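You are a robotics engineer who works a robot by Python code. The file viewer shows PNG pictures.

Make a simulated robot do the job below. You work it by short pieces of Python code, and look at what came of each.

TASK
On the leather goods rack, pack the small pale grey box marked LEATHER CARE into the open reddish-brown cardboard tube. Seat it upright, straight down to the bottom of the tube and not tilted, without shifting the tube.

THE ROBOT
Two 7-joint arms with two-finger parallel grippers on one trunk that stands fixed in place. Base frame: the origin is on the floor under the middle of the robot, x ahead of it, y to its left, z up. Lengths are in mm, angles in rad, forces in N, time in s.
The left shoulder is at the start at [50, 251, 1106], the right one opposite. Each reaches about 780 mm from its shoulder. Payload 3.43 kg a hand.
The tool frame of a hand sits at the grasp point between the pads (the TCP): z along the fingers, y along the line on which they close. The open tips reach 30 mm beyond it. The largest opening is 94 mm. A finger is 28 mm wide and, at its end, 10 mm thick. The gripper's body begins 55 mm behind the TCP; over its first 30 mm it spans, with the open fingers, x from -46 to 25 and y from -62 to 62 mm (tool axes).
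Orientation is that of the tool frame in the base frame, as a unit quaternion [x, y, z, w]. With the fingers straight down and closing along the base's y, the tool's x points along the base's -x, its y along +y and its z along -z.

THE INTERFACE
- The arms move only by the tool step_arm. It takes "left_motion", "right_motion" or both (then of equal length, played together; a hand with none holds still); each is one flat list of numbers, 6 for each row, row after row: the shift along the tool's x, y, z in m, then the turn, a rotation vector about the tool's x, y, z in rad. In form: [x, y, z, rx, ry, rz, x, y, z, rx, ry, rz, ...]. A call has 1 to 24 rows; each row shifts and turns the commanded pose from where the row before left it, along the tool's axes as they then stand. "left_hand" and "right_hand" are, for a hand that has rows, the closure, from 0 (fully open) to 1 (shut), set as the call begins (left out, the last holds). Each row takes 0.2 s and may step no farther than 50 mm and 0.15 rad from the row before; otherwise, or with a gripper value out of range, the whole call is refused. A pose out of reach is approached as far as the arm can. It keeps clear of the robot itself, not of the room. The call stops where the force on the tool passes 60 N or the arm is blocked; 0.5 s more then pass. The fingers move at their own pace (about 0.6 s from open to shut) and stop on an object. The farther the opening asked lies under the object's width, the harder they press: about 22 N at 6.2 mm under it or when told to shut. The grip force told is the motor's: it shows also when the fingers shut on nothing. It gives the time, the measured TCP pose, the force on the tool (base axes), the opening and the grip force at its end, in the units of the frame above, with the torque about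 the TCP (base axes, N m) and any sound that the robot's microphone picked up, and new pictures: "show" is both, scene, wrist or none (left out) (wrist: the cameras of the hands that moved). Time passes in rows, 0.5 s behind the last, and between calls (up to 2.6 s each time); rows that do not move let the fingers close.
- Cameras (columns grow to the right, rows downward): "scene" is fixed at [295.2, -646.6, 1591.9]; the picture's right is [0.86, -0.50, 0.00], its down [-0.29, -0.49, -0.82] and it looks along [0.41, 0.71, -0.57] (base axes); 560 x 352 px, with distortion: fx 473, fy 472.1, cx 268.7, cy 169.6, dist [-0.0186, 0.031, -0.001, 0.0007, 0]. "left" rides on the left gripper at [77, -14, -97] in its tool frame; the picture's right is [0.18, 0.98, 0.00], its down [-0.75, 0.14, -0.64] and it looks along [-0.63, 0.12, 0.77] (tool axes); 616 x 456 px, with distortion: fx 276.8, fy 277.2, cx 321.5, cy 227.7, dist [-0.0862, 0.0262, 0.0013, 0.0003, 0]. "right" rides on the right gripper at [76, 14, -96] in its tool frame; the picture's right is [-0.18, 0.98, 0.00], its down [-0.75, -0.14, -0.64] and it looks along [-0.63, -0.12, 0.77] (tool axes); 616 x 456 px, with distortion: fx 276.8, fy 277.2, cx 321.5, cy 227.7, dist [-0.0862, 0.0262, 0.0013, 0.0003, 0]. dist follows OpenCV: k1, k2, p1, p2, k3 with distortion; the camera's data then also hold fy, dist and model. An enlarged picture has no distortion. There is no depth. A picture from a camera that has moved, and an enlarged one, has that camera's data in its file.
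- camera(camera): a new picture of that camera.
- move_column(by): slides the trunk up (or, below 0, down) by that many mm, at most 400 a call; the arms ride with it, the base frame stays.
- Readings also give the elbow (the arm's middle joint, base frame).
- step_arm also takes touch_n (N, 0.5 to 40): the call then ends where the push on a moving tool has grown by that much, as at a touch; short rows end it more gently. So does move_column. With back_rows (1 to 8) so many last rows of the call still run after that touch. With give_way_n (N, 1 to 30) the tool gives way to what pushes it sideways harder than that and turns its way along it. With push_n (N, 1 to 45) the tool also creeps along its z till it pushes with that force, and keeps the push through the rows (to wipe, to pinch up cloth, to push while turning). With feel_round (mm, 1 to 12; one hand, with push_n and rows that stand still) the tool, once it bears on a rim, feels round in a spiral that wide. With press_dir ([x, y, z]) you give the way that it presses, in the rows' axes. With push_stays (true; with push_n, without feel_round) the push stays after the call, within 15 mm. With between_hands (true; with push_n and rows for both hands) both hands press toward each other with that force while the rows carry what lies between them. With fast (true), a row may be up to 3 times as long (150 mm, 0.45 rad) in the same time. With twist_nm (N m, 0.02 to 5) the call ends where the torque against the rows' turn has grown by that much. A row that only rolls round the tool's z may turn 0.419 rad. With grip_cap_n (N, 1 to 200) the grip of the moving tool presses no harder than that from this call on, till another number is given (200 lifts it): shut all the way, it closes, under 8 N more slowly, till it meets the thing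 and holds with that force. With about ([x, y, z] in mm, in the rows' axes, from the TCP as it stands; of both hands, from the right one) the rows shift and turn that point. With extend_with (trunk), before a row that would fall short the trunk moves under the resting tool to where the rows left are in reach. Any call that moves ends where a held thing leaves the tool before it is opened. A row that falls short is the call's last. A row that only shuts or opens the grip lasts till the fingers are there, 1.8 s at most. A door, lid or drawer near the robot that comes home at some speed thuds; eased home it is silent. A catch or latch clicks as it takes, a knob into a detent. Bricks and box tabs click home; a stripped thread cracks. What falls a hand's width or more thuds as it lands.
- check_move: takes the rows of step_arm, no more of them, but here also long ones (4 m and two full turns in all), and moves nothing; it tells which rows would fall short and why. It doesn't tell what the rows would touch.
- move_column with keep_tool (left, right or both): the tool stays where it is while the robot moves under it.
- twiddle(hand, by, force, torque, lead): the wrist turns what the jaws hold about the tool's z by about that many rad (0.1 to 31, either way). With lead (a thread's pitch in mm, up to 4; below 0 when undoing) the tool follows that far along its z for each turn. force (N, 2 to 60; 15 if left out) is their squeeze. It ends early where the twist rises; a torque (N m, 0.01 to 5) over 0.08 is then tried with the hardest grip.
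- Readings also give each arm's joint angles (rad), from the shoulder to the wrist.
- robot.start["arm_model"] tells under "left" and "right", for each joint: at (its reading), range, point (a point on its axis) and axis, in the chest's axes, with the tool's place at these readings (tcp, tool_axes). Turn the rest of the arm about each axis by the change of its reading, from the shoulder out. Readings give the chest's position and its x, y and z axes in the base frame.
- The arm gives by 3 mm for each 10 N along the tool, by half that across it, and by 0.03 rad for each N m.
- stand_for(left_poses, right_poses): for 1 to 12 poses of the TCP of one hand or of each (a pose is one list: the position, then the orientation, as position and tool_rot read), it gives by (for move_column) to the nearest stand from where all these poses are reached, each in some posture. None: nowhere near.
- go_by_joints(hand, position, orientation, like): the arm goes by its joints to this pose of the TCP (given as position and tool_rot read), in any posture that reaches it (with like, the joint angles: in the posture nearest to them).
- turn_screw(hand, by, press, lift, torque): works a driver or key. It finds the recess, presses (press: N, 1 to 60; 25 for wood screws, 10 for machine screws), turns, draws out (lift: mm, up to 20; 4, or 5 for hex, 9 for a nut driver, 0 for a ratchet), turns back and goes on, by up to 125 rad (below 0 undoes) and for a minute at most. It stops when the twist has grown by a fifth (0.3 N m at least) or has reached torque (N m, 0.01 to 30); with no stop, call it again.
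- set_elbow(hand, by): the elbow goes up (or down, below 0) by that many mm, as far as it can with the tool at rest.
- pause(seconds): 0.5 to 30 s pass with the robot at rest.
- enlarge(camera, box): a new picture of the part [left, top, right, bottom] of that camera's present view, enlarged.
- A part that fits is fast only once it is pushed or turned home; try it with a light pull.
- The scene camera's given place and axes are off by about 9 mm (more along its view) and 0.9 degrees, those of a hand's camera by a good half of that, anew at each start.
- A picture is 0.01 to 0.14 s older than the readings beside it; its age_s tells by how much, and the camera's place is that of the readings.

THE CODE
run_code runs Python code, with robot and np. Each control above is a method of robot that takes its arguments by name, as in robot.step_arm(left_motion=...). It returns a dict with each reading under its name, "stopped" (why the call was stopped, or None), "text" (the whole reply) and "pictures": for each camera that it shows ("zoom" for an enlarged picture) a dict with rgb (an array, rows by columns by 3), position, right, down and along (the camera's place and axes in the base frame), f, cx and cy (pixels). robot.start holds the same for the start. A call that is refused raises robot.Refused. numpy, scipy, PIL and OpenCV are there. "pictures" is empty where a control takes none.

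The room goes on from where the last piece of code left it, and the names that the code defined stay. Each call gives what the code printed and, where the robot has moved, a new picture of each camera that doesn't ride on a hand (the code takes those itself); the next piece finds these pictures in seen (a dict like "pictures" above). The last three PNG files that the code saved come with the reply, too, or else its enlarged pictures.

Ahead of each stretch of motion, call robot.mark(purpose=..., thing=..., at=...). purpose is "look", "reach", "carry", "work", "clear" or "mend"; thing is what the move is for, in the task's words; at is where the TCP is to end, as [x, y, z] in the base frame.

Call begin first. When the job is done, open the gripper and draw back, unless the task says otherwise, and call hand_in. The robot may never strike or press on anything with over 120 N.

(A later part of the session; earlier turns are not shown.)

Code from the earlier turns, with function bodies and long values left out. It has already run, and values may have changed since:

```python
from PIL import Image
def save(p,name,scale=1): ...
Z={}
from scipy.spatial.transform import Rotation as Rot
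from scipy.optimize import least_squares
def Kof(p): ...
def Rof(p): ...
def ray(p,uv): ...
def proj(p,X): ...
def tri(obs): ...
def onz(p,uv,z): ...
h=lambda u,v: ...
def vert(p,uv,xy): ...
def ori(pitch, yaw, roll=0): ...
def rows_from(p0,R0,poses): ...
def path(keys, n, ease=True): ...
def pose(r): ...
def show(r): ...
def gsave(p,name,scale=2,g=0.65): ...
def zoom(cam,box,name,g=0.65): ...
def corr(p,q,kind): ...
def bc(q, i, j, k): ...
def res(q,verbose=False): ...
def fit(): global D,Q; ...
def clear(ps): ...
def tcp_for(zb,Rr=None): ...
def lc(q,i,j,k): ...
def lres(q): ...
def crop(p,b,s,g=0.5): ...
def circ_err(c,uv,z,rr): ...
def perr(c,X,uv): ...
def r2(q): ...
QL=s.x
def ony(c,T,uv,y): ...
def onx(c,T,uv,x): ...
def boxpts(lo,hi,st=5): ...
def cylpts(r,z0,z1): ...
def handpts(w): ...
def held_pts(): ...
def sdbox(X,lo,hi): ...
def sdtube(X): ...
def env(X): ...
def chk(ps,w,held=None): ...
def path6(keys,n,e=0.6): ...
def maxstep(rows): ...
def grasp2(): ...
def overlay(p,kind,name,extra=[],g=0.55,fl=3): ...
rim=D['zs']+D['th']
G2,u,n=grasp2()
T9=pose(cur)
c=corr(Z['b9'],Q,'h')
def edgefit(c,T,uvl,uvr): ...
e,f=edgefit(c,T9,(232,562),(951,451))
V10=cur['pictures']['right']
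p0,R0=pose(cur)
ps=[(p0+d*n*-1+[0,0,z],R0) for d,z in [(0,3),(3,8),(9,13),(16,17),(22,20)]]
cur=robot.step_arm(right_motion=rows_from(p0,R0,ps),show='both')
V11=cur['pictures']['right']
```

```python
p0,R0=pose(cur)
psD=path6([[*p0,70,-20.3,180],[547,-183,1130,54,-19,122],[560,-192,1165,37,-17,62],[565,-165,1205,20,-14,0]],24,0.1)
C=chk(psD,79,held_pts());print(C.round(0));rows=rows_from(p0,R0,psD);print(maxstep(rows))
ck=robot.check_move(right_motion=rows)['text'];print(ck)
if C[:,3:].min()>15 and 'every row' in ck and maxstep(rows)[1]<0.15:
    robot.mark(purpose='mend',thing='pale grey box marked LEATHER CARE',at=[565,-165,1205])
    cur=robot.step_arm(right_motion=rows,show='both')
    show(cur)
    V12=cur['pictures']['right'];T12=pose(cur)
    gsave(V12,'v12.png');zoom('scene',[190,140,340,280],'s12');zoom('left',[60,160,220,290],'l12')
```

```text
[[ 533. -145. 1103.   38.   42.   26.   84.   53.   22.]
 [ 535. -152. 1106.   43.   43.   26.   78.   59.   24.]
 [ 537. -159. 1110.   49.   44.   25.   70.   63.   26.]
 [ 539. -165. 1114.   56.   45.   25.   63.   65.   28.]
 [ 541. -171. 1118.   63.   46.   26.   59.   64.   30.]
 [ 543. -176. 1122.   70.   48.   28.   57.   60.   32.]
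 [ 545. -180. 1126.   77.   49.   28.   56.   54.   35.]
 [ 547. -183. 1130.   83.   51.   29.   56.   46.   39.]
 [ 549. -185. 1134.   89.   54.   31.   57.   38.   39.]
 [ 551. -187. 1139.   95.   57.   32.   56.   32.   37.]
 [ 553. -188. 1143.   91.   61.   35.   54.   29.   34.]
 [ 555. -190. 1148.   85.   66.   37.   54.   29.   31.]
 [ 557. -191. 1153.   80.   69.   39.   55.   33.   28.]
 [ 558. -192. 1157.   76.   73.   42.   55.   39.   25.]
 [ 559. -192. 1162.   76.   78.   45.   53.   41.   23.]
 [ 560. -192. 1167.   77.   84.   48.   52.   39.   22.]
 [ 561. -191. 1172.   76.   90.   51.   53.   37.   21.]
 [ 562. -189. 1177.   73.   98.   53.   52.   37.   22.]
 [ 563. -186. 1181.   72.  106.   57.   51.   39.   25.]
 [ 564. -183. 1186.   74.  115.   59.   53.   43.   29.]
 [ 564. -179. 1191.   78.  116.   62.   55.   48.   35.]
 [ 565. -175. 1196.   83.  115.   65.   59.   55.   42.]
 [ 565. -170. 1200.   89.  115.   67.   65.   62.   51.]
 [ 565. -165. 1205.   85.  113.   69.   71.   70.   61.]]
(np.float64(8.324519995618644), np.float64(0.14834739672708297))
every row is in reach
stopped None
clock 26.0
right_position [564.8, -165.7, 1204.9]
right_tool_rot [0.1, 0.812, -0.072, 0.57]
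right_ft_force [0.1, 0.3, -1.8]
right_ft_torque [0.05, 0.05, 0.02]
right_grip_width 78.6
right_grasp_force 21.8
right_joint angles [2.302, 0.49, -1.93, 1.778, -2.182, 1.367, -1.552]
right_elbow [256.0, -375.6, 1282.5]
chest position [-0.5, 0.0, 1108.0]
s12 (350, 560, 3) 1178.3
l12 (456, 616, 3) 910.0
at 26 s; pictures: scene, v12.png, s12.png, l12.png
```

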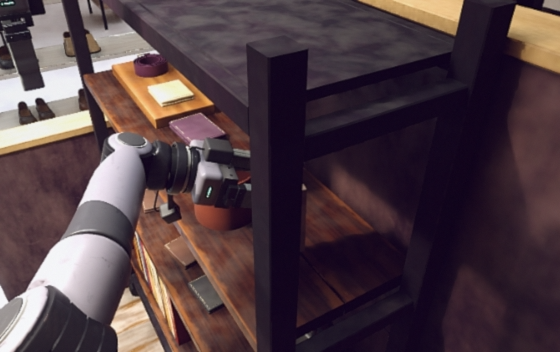

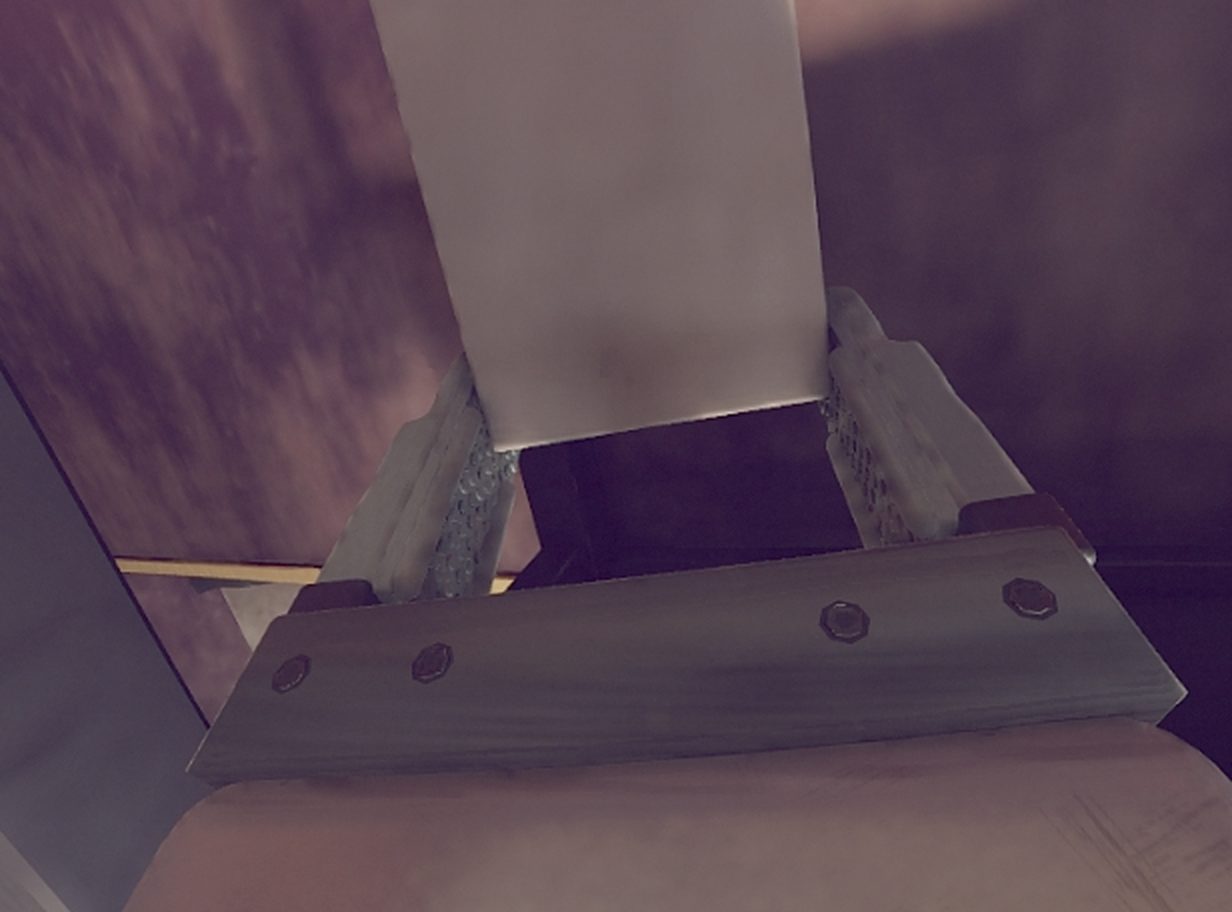

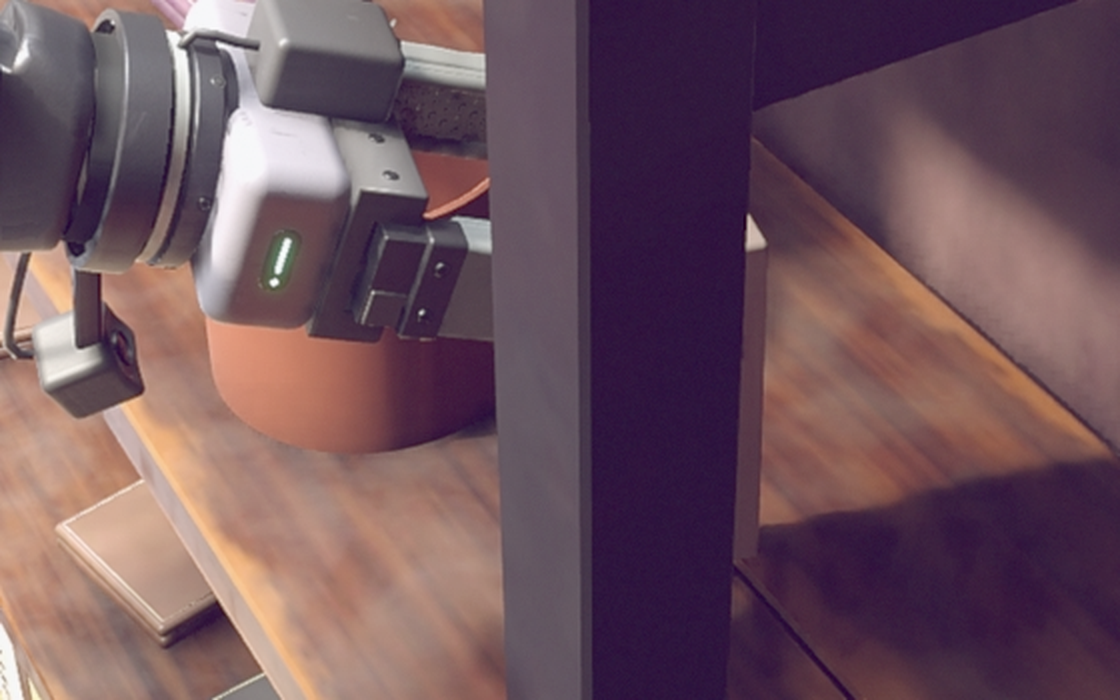

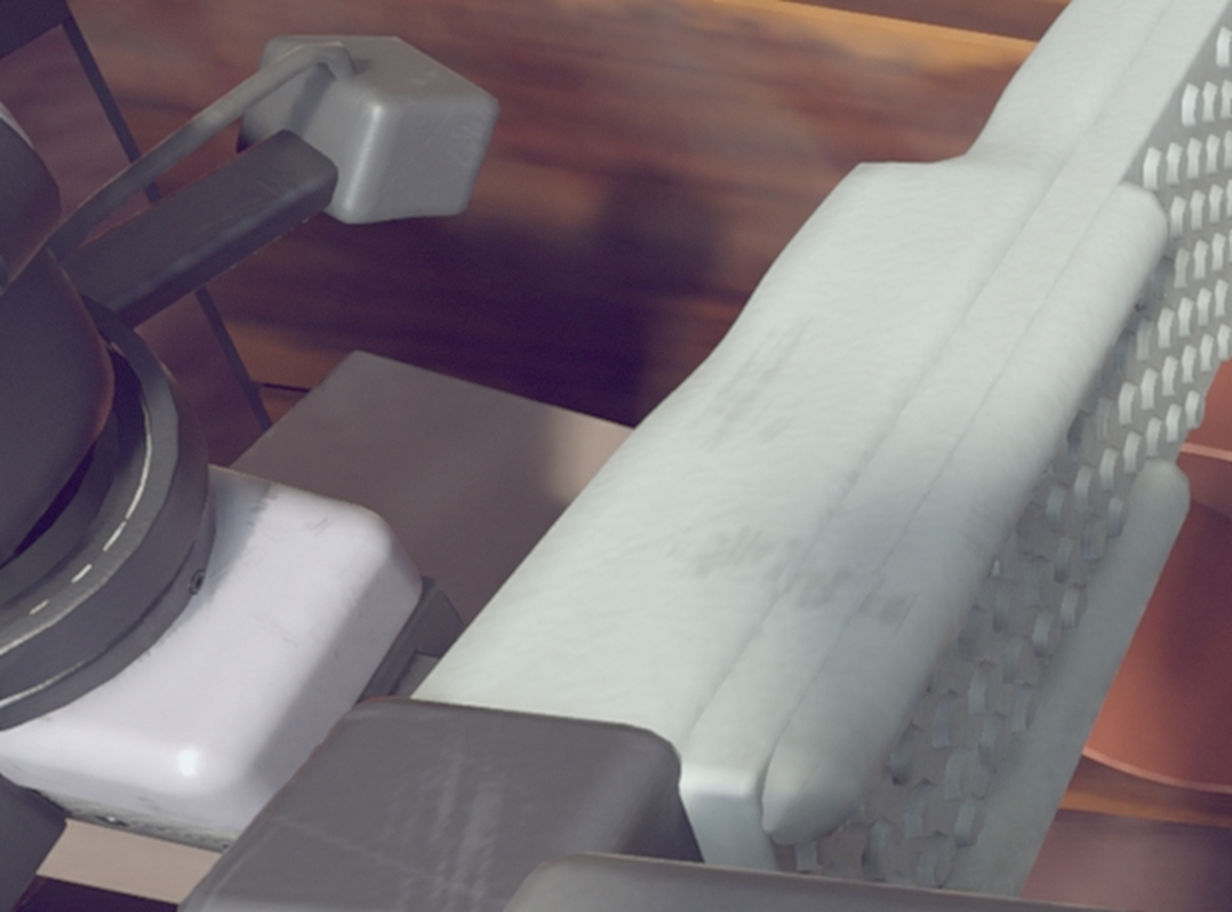

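```python
def hb(q,T,i,j,k):
    # q: a,y,b,tilt about y,tilt about x ; i 0 front/1 back, k 1 top/0 bottom
    X=Rot.from_euler('yx',[q[3],q[4]],degrees=True).apply([i*D['bd'],j*D['bw']/2,(k-1)*D['bh']])-[q[0],q[1],q[2]]
    return T[0]+T[1].apply(ori(20,0).inv().apply(X))
def lerr(c,A,B,uv):
    o,d=ray(c,h(*uv));m=np.cross(B-A,d);return (A-o)@m/np.linalg.norm(m)
hobs=[(corr(V12,Q,'h'),T12,{(0,-1,1):(495,452),(0,1,1):(830,399)},.4),(corr(Z['s12'],Q,'s'),T12,{(1,-1,1):(768,247),(1,-1,0):(757,558)},1),(corr(Z['l12'],QL,'s'),T12,{(0,-1,0):(355,348)},1)]
def hres(q):
    r=[]
    for c,T,o,sg in hobs:
        for i,uv in o.items(): r+=list(perr(c,hb(q,T,*i),uv)/sg)
    c=corr(V12,Q,'h')
    r+=[lerr(c,hb(q,T12,0,j,0),hb(q,T12,0,j,1),uv)/.4 for j,uv in [(-1,(370,1)),(1,(795,1))]]
    return np.array(r+[q[3]/.7,q[4]/.5])
s=least_squares(hres,[-4,0,0,0,0]);HQ=s.x;print(HQ,s.fun.round(1))
YAW=6
Rt=ori(20-HQ[3],YAW)
def tcp_for(zb):
    cb=hb(HQ,(np.zeros(3),Rt),.5,0,0);return np.array([D['tx'],D['ty'],zb])-cb
H2=tcp_for(rim+13);print(H2)
CMD=(np.array([565,-165,1205.]),ori(20,-14));p0,R0=pose(cur)
psE=path6([[*p0,20,-14,0],[560,-142,1240,20,-9,0],[554,-100,1259,20,-3,0],[550,-45,1261,20,3,0],[*H2,20-HQ[3],YAW,0]],14,0.6)
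C=chk(psE,79,held_pts());print(C.round(0));rows=rows_from(p0,R0,psE);print(maxstep(rows))
print(robot.check_move(right_motion=rows)['text'])
```

```text
[-5.257 -0.43   1.045  0.325 -0.269] [-1.5 -0.2  1.3  0.1  2.   0.1  0.5  0.1 -1.   0.7 -0.2  1.1  0.5 -0.5]
[ 547.098   -1.318 1258.409]
[[ 564. -163. 1212.   89.  121.   63.   73.   67.   67.]
 [ 563. -158. 1221.   93.  130.   55.   77.   62.   77.]
 [ 562. -151. 1231.   96.  141.   46.   83.   55.   87.]
 [ 560. -141. 1240.  100.  150.   37.   92.   45.   96.]
 [ 558. -129. 1249.  103.  159.   28.  104.   33.  105.]
 [ 556. -113. 1256.  108.  167.   21.  118.   21.  112.]
 [ 554.  -97. 1259.  110.  171.   19.  133.   15.  115.]
 [ 552.  -80. 1260.  111.  173.   18.  149.   16.  116.]
 [ 551.  -62. 1261.  111.  174.   18.  164.   16.  116.]
 [ 550.  -46. 1261.  111.  174.   18.  178.   17.  117.]
 [ 549.  -32. 1261.  111.  174.   19.  192.   16.  116.]
 [ 548.  -19. 1260.  111.  173.   20.  203.   16.  116.]
 [ 548.   -9. 1259.  110.  172.   21.  213.   15.  115.]
 [ 547.   -1. 1258.  109.  171.   22.  220.   17.  114.]]
(np.float64(17.41425828949155), np.float64(0.03822135992560991))
every row is in reach
at 26 s; pictures: scene
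```

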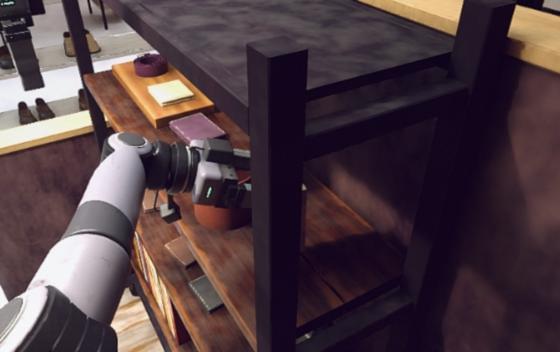

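```python
seat=tcp_for(D['zs']+3.1)
robot.mark(purpose='carry',thing='pale grey box marked LEATHER CARE',at=[float(v) for v in seat])
cur=robot.step_arm(right_motion=rows_from(*CMD,psE),show='both');CMD=psE[-1]
show(cur);print(CMD[0],np.degrees((pose(cur)[1]*CMD[1].inv()).as_rotvec()))
V13=cur['pictures']['right'];T13=pose(cur)
gsave(V13,'v13.png');zoom('scene',[165,60,285,235],'s13');zoom('left',[140,170,300,310],'l13')
```

```text
stopped None
clock 29.3
right_position [548.2, -0.8, 1257.8]
right_tool_rot [-0.042, 0.816, 0.029, 0.576]
right_ft_force [-0.2, 0.9, -1.3]
right_ft_torque [-0.02, 0.03, -0.04]
right_grip_width 78.6
right_grasp_force 22.2
right_joint angles [2.316, 0.192, -1.766, 1.532, -2.04, 1.196, -1.724]
right_elbow [269.3, -291.8, 1304.6]
chest position [0.7, 0.3, 1106.4]
[ 547.098   -1.318 1258.409] [-0.049 -0.113 -0.15 ]
s13 (350, 560, 3) 942.9
l13 (456, 616, 3) 867.0
at 29 s; pictures: scene, v13.png, s13.png, l13.png
```

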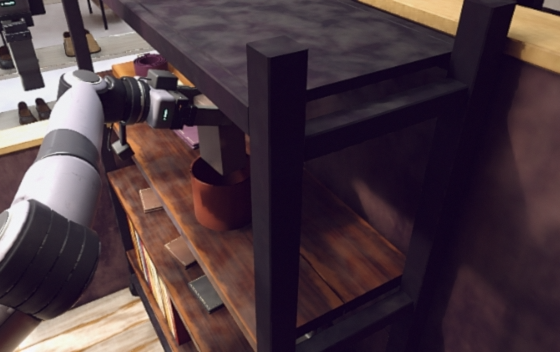

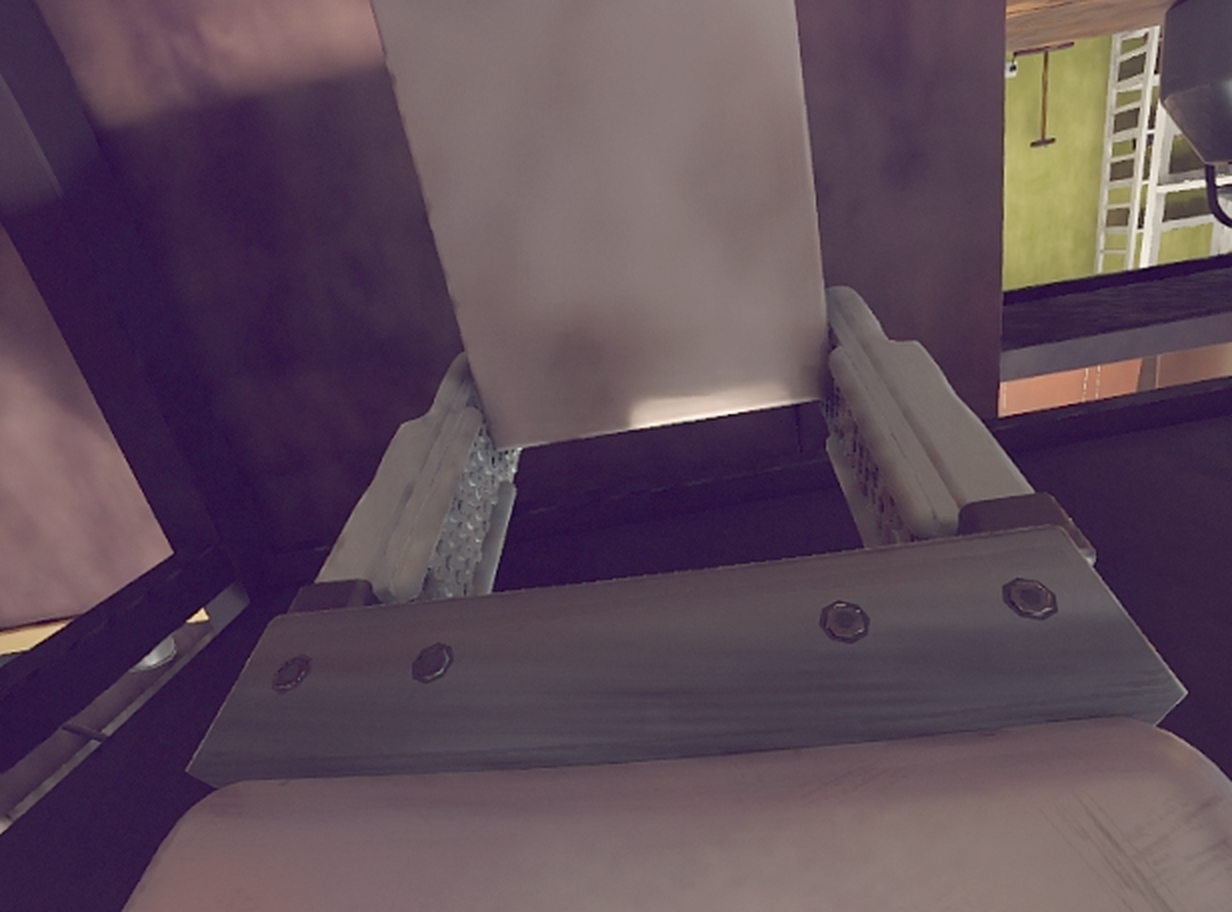

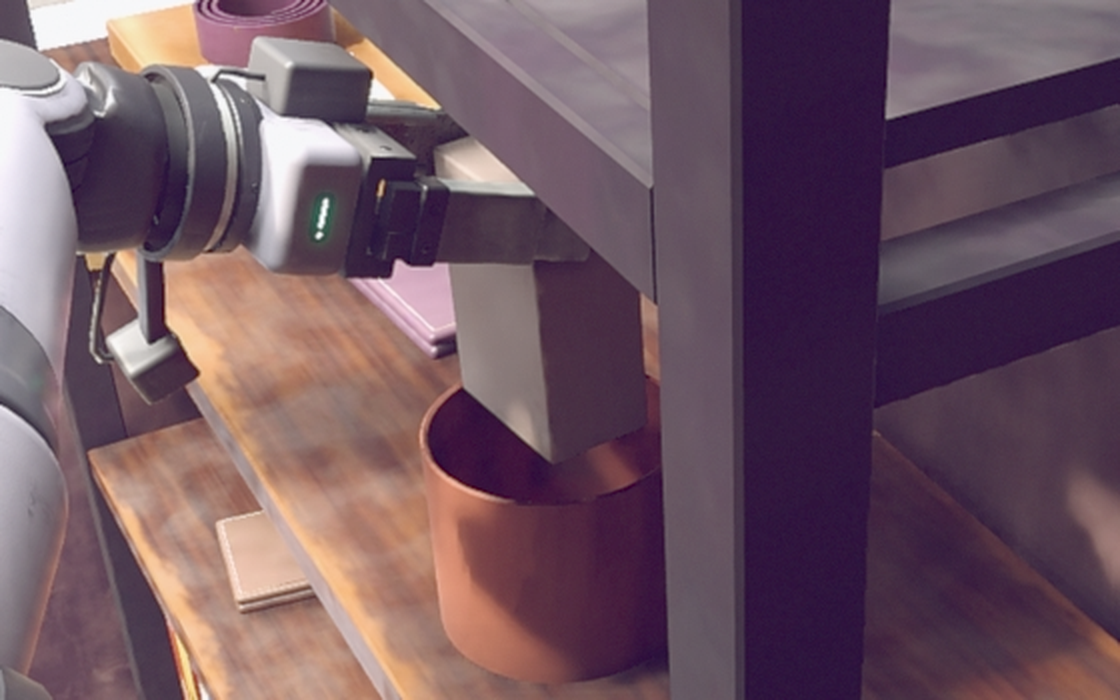

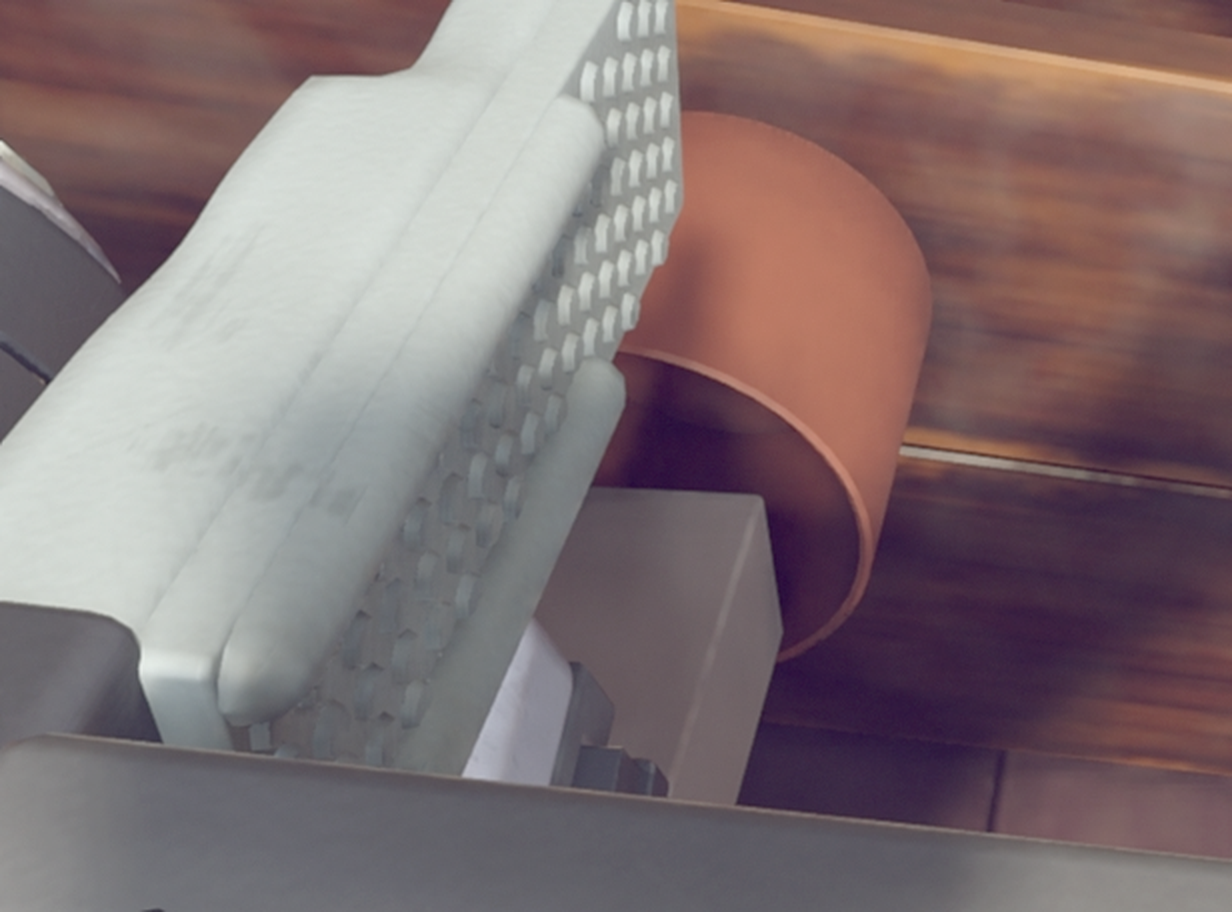

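```python
cs=corr(Z['s13'],Q,'s');cl=corr(Z['l13'],QL,'s')
ob=[(cs,{(0,1,0):(461,386),(0,-1,0):(552,464),(1,-1,0):(646,426),(0,1,1):(433,148)}),(cl,{(0,1,0):(762,493),(1,1,0):(784,632)})]
f=lambda d:np.concatenate([perr(c,hb(HQ,T13,*i)+d,uv) for c,o in ob for i,uv in o.items()])
s=least_squares(f,[0,0,0]);print(s.x,s.fun.round(1))
print('bottom centre rel. to mouth',hb(HQ,T13,.5,0,0)+s.x-[D['tx'],D['ty'],rim])
print('rim',[round(circ_err(cs,uv,rim,58.1),1) for uv in [(422,435),(470,491),(545,505),(620,489),(450,391)]],[round(circ_err(cl,uv,rim,58.1),1) for uv in [(640,351),(750,390),(840,470),(868,550),(830,628)]])
print('axis',(hb(HQ,T13,.5,0,1)-hb(HQ,T13,.5,0,0)))
for w in [79,84,88,94]: print(w,chk([(seat,Rt),(seat+[0,0,3],Rt),(seat+[0,0,6],Rt)],w,held_pts()).round(1))
```

```text
[-2.19  -1.643 -0.482] [-0.5 -0.1 -0.4  1.   0.4  0.8  0.2 -1.   0.2  0.6  0.   0.1]
bottom centre rel. to mouth [-0.845 -1.305 11.965]
rim [np.float64(0.5), np.float64(0.1), np.float64(0.5), np.float64(-0.4), np.float64(0.2)] [np.float64(0.9), np.float64(1.3), np.float64(1.0), np.float64(1.0), np.float64(-0.1)]
axis [ -0.29    0.658 118.91 ]
79 [[ 547.1   -1.3 1148.5    5.4   72.3  127.5  219.7    9.5    4.1]
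 [ 547.1   -1.3 1151.5    7.    74.6  125.1  219.7    9.5    7.1]
 [ 547.1   -1.3 1154.5    8.6   77.   122.6  219.7    9.5   10.1]]
84 [[ 547.1   -1.3 1148.5    3.5   72.3  127.5  217.2    9.5    4.1]
 [ 547.1   -1.3 1151.5    4.8   74.6  125.1  217.2    9.5    7.1]
 [ 547.1   -1.3 1154.5    7.    77.   122.6  217.2    9.5   10.1]]
88 [[ 547.1   -1.3 1148.5    1.8   72.3  127.5  215.2    9.5    4.1]
 [ 547.1   -1.3 1151.5    3.4   74.6  125.1  215.2    9.5    7.1]
 [ 547.1   -1.3 1154.5    6.1   77.   122.6  215.2    9.5   10.1]]
94 [[ 547.1   -1.3 1148.5   -0.3   72.3  127.5  212.2    9.5    4.1]
 [ 547.1   -1.3 1151.5    2.7   74.6  125.1  212.2    9.5    7.1]
 [ 547.1   -1.3 1154.5    5.7   77.   122.6  212.2    9.5   10.1]]
at 29 s; pictures: none, as the robot has not moved
```

```python
tgt=seat+[0,0.3,8]
t=np.arange(1,10)/9;t=.3*t+.7*(3*t**2-2*t**3)
ps=[(CMD[0]+(tgt-CMD[0])*a,CMD[1]) for a in t]
cur=robot.step_arm(right_motion=rows_from(*CMD,ps),show='both');CMD=ps[-1]
show(cur);print(CMD[0],np.degrees((pose(cur)[1]*CMD[1].inv()).as_rotvec()))
V14=cur['pictures']['right'];T14=pose(cur)
overlay(V14,'h','v14.png');zoom('scene',[175,125,275,235],'s14');zoom('left',[160,170,300,300],'l14')
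```

```text
stopped None
clock 31.5
right_position [548.7, -0.3, 1155.0]
right_tool_rot [-0.042, 0.816, 0.028, 0.575]
right_ft_force [-0.7, 0.3, -1.5]
right_ft_torque [-0.01, 0.06, -0.01]
right_grip_width 78.6
right_grasp_force 22.3
right_joint angles [2.183, 0.202, -1.876, 1.724, -2.272, 1.208, -1.457]
right_elbow [295.6, -292.9, 1271.8]
chest position [0.7, 0.3, 1106.4]
[ 547.098   -1.018 1156.498] [-0.148 -0.024 -0.212]
s14 (350, 560, 3) 1500.1
l14 (456, 616, 3) 940.8
at 32 s; pictures: scene, v14.png, s14.png, l14.png
```

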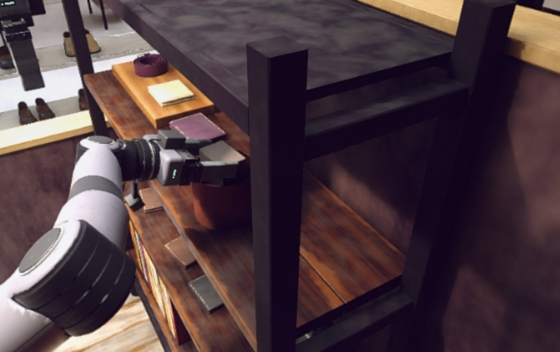

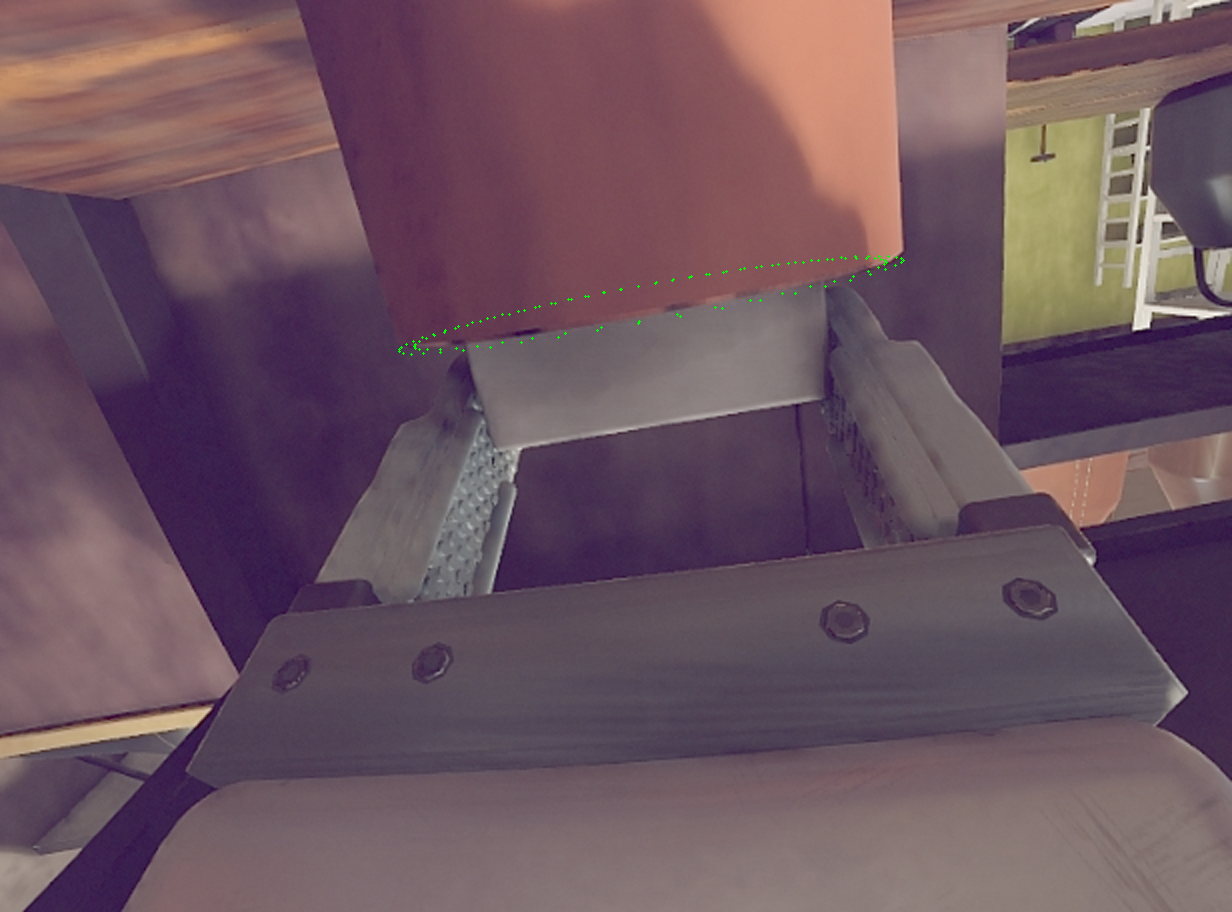

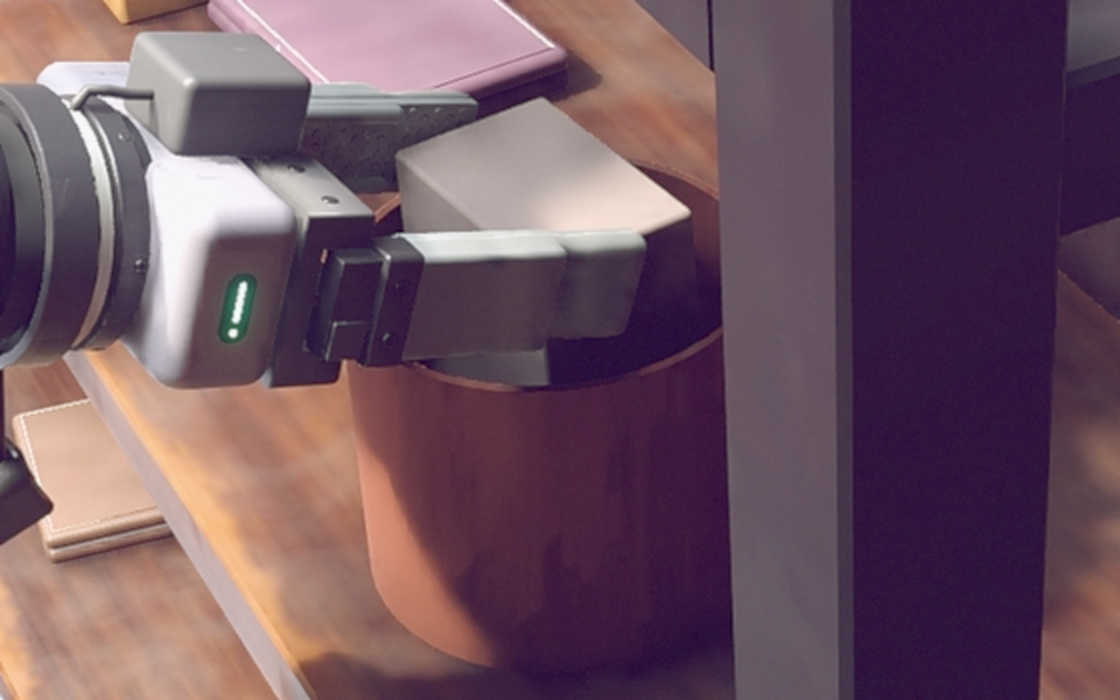

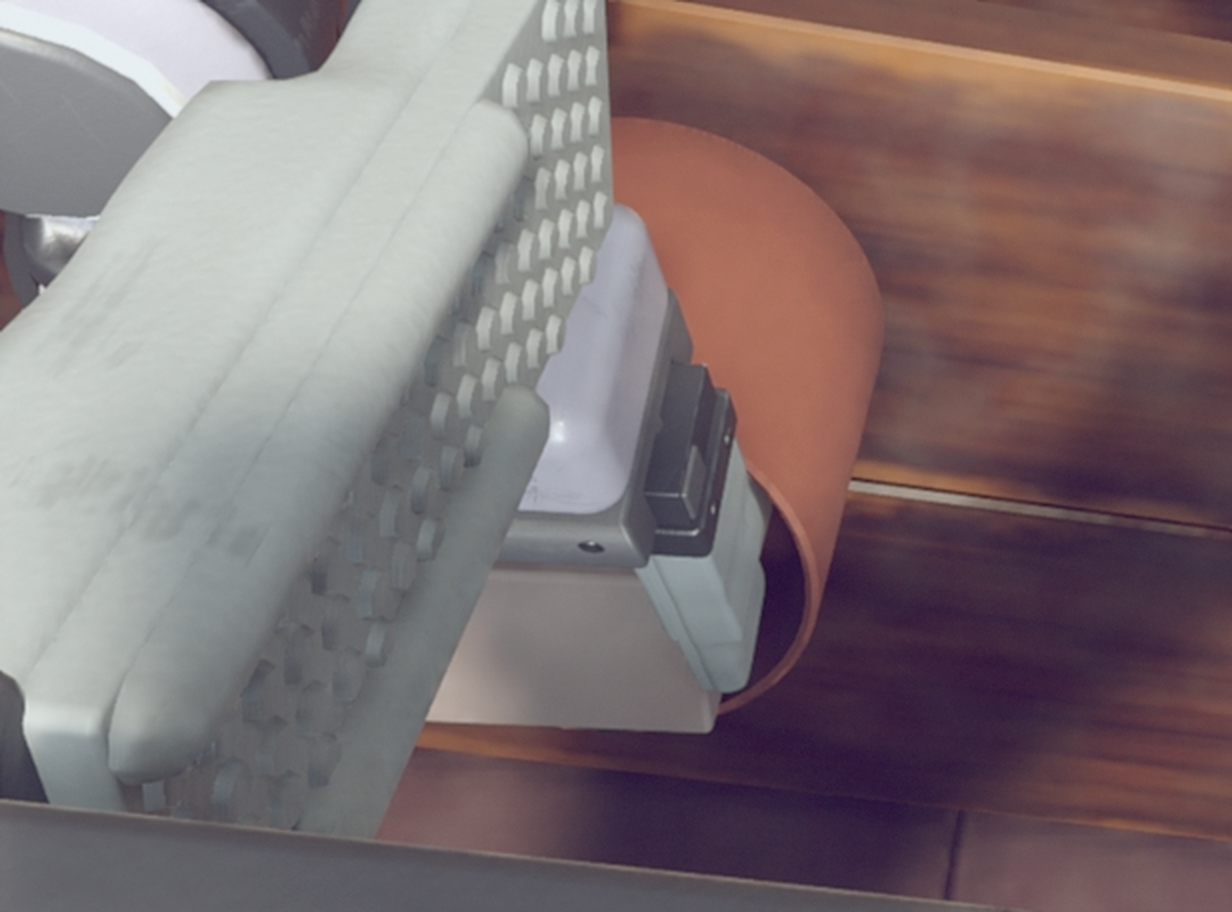

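```python
dz=np.cumsum([2,1.5,1.2,1,.8,.8,.8,.8,.8,.8,.8,.7])
ps=[(CMD[0]-[0,0,a],CMD[1]) for a in dz]
cur=robot.step_arm(right_motion=rows_from(*CMD,ps),touch_n=3,show='both')
show(cur);print(seat)
V15=cur['pictures']['right'];T15=pose(cur)
overlay(V15,'h','v15.png');zoom('scene',[175,125,275,235],'s15')
for w in [79,84,86,88]: print(w,chk([T15],w,held_pts()).round(1))
```

```text
stopped stopped in row 7 (right hand): the force on the tool changed by as much as was asked; the commanded pose now lies on the row's line, as far along as the tool got
clock 33.4
right_position [547.6, -0.5, 1151.2]
right_tool_rot [-0.041, 0.816, 0.03, 0.575]
right_ft_force [0.5, -0.4, 0.0]
right_ft_torque [0.08, 0.01, -0.02]
right_grip_width 78.6
right_grasp_force 22.0
right_joint angles [2.176, 0.201, -1.881, 1.731, -2.288, 1.21, -1.442]
right_elbow [295.6, -292.0, 1268.6]
chest position [0.6, 0.3, 1106.4]
[ 547.098   -1.318 1148.498]
s15 (350, 560, 3) 1500.1
79 [[ 547.6   -0.5 1151.2    6.3   74.1  125.1  220.7    8.8    6.8]]
84 [[ 547.6   -0.5 1151.2    4.2   74.1  125.1  218.2    8.8    6.8]]
86 [[ 547.6   -0.5 1151.2    3.4   74.1  125.1  217.2    8.8    6.8]]
88 [[ 547.6   -0.5 1151.2    2.9   74.1  125.1  216.2    8.8    6.8]]
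at 33 s; pictures: scene, v15.png, s15.png
```

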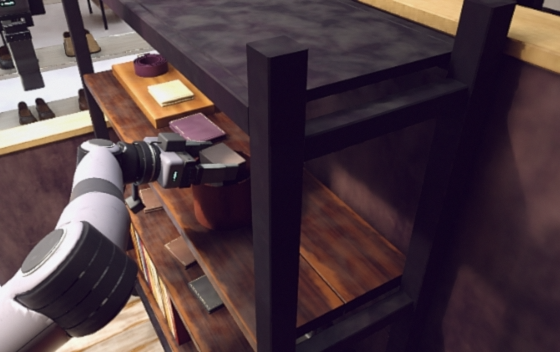

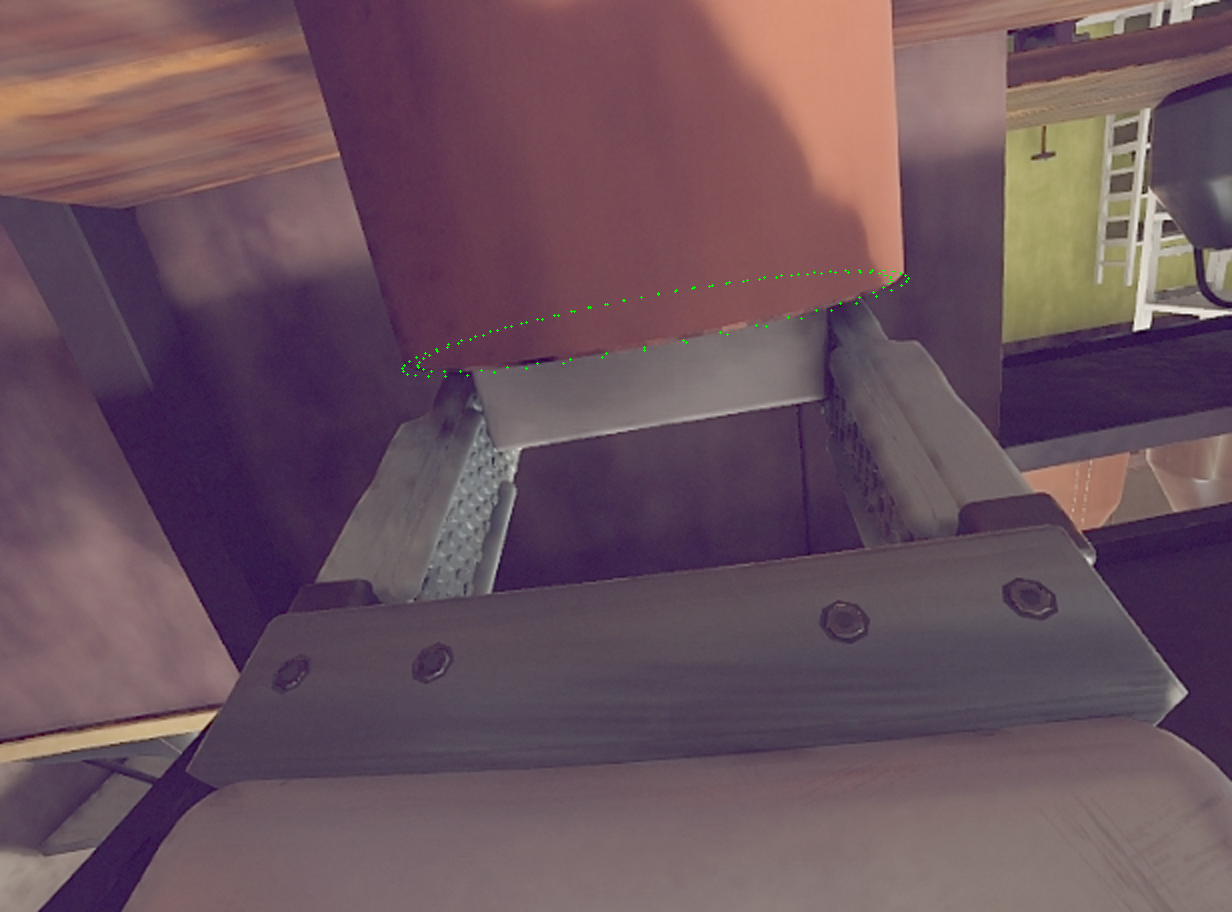

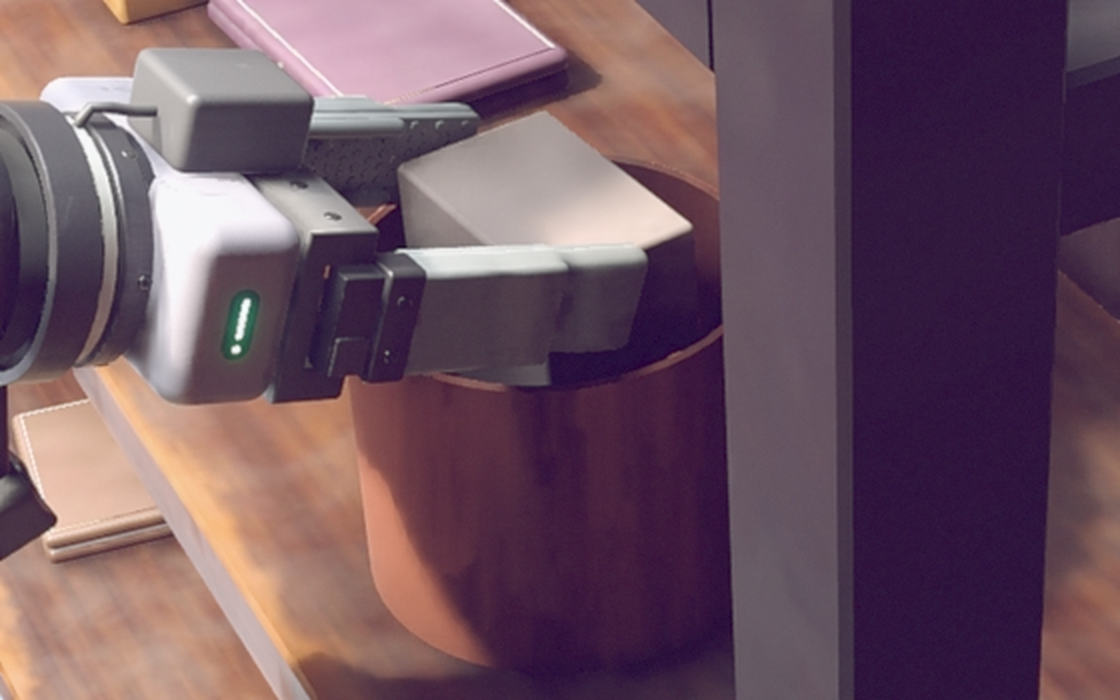

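```python
p0,R0=pose(cur);a6=np.array([np.cos(np.radians(YAW)),np.sin(np.radians(YAW)),0])
end=p0-135*a6+[0,0,75]
robot.mark(purpose='clear',thing='pale grey box marked LEATHER CARE',at=[float(v) for v in end])
cur=robot.step_arm(right_motion=[0.]*6,right_hand=0.06);show(cur)
assert cur['right_grip_width']>86 and np.linalg.norm(cur['right_ft_force'])<3
ps=path6([[*p0,19.7,YAW,0],[*(p0-12*a6+[0,0,14]),19.7,YAW,0],[*(p0-50*a6+[0,0,38]),24,YAW,0],[*end,45,YAW,0]],11,0.8)
C=chk(ps,94,held_pts())[:,:7];print(C.round(0));assert C[:,3:].min()>3
cur=robot.step_arm(right_motion=rows_from(p0,R0,ps),right_hand=0,show='both');show(cur)
V16=cur['pictures']['right'];T16=pose(cur)
overlay(V16,'h','v16.png');zoom('scene',[185,145,260,235],'s16');zoom('right',[220,0,440,190],'r16')
```

```text
stopped None
clock 34.2
right_position [547.6, -0.4, 1151.1]
right_tool_rot [-0.043, 0.818, 0.027, 0.573]
right_ft_force [0.1, 0.4, 1.1]
right_ft_torque [0.02, 0.02, 0.03]
right_grip_width 88.3
right_grasp_force 0.0
right_joint angles [2.178, 0.199, -1.881, 1.728, -2.278, 1.21, -1.452]
right_elbow [296.5, -292.2, 1270.3]
chest position [0.6, 0.3, 1106.4]
[[ 544.   -1. 1157.    8.   81.  122.  213.]
 [ 535.   -2. 1165.   17.   93.  114.  212.]
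 [ 522.   -3. 1175.   26.  111.  107.  211.]
 [ 506.   -5. 1185.   36.  134.  100.  211.]
 [ 488.   -7. 1194.   48.  143.   94.  211.]
 [ 471.   -9. 1203.   64.  151.   90.  211.]
 [ 454.  -10. 1211.   80.  157.   87.  212.]
 [ 439.  -12. 1217.   95.  164.   86.  212.]
 [ 427.  -13. 1222.  107.  169.   87.  213.]
 [ 418.  -14. 1225.  116.  174.   88.  213.]
 [ 413.  -15. 1226.  120.  176.   89.  213.]]
stopped None
clock 36.8
right_position [412.9, -14.0, 1226.8]
right_tool_rot [-0.05, 0.923, 0.016, 0.381]
right_ft_force [0.1, 0.4, 0.1]
right_ft_torque [-0.01, 0.03, -0.01]
right_grip_width 93.9
right_grasp_force 0.1
right_joint angles [2.391, 0.272, -1.555, 1.737, -1.522, 1.522, -1.758]
right_elbow [249.5, -313.6, 1322.1]
chest position [0.6, 0.3, 1106.4]
s16 (350, 560, 3) 1834.1
r16 (456, 616, 3) 615.7
at 37 s; pictures: scene, v16.png, s16.png, r16.png
```

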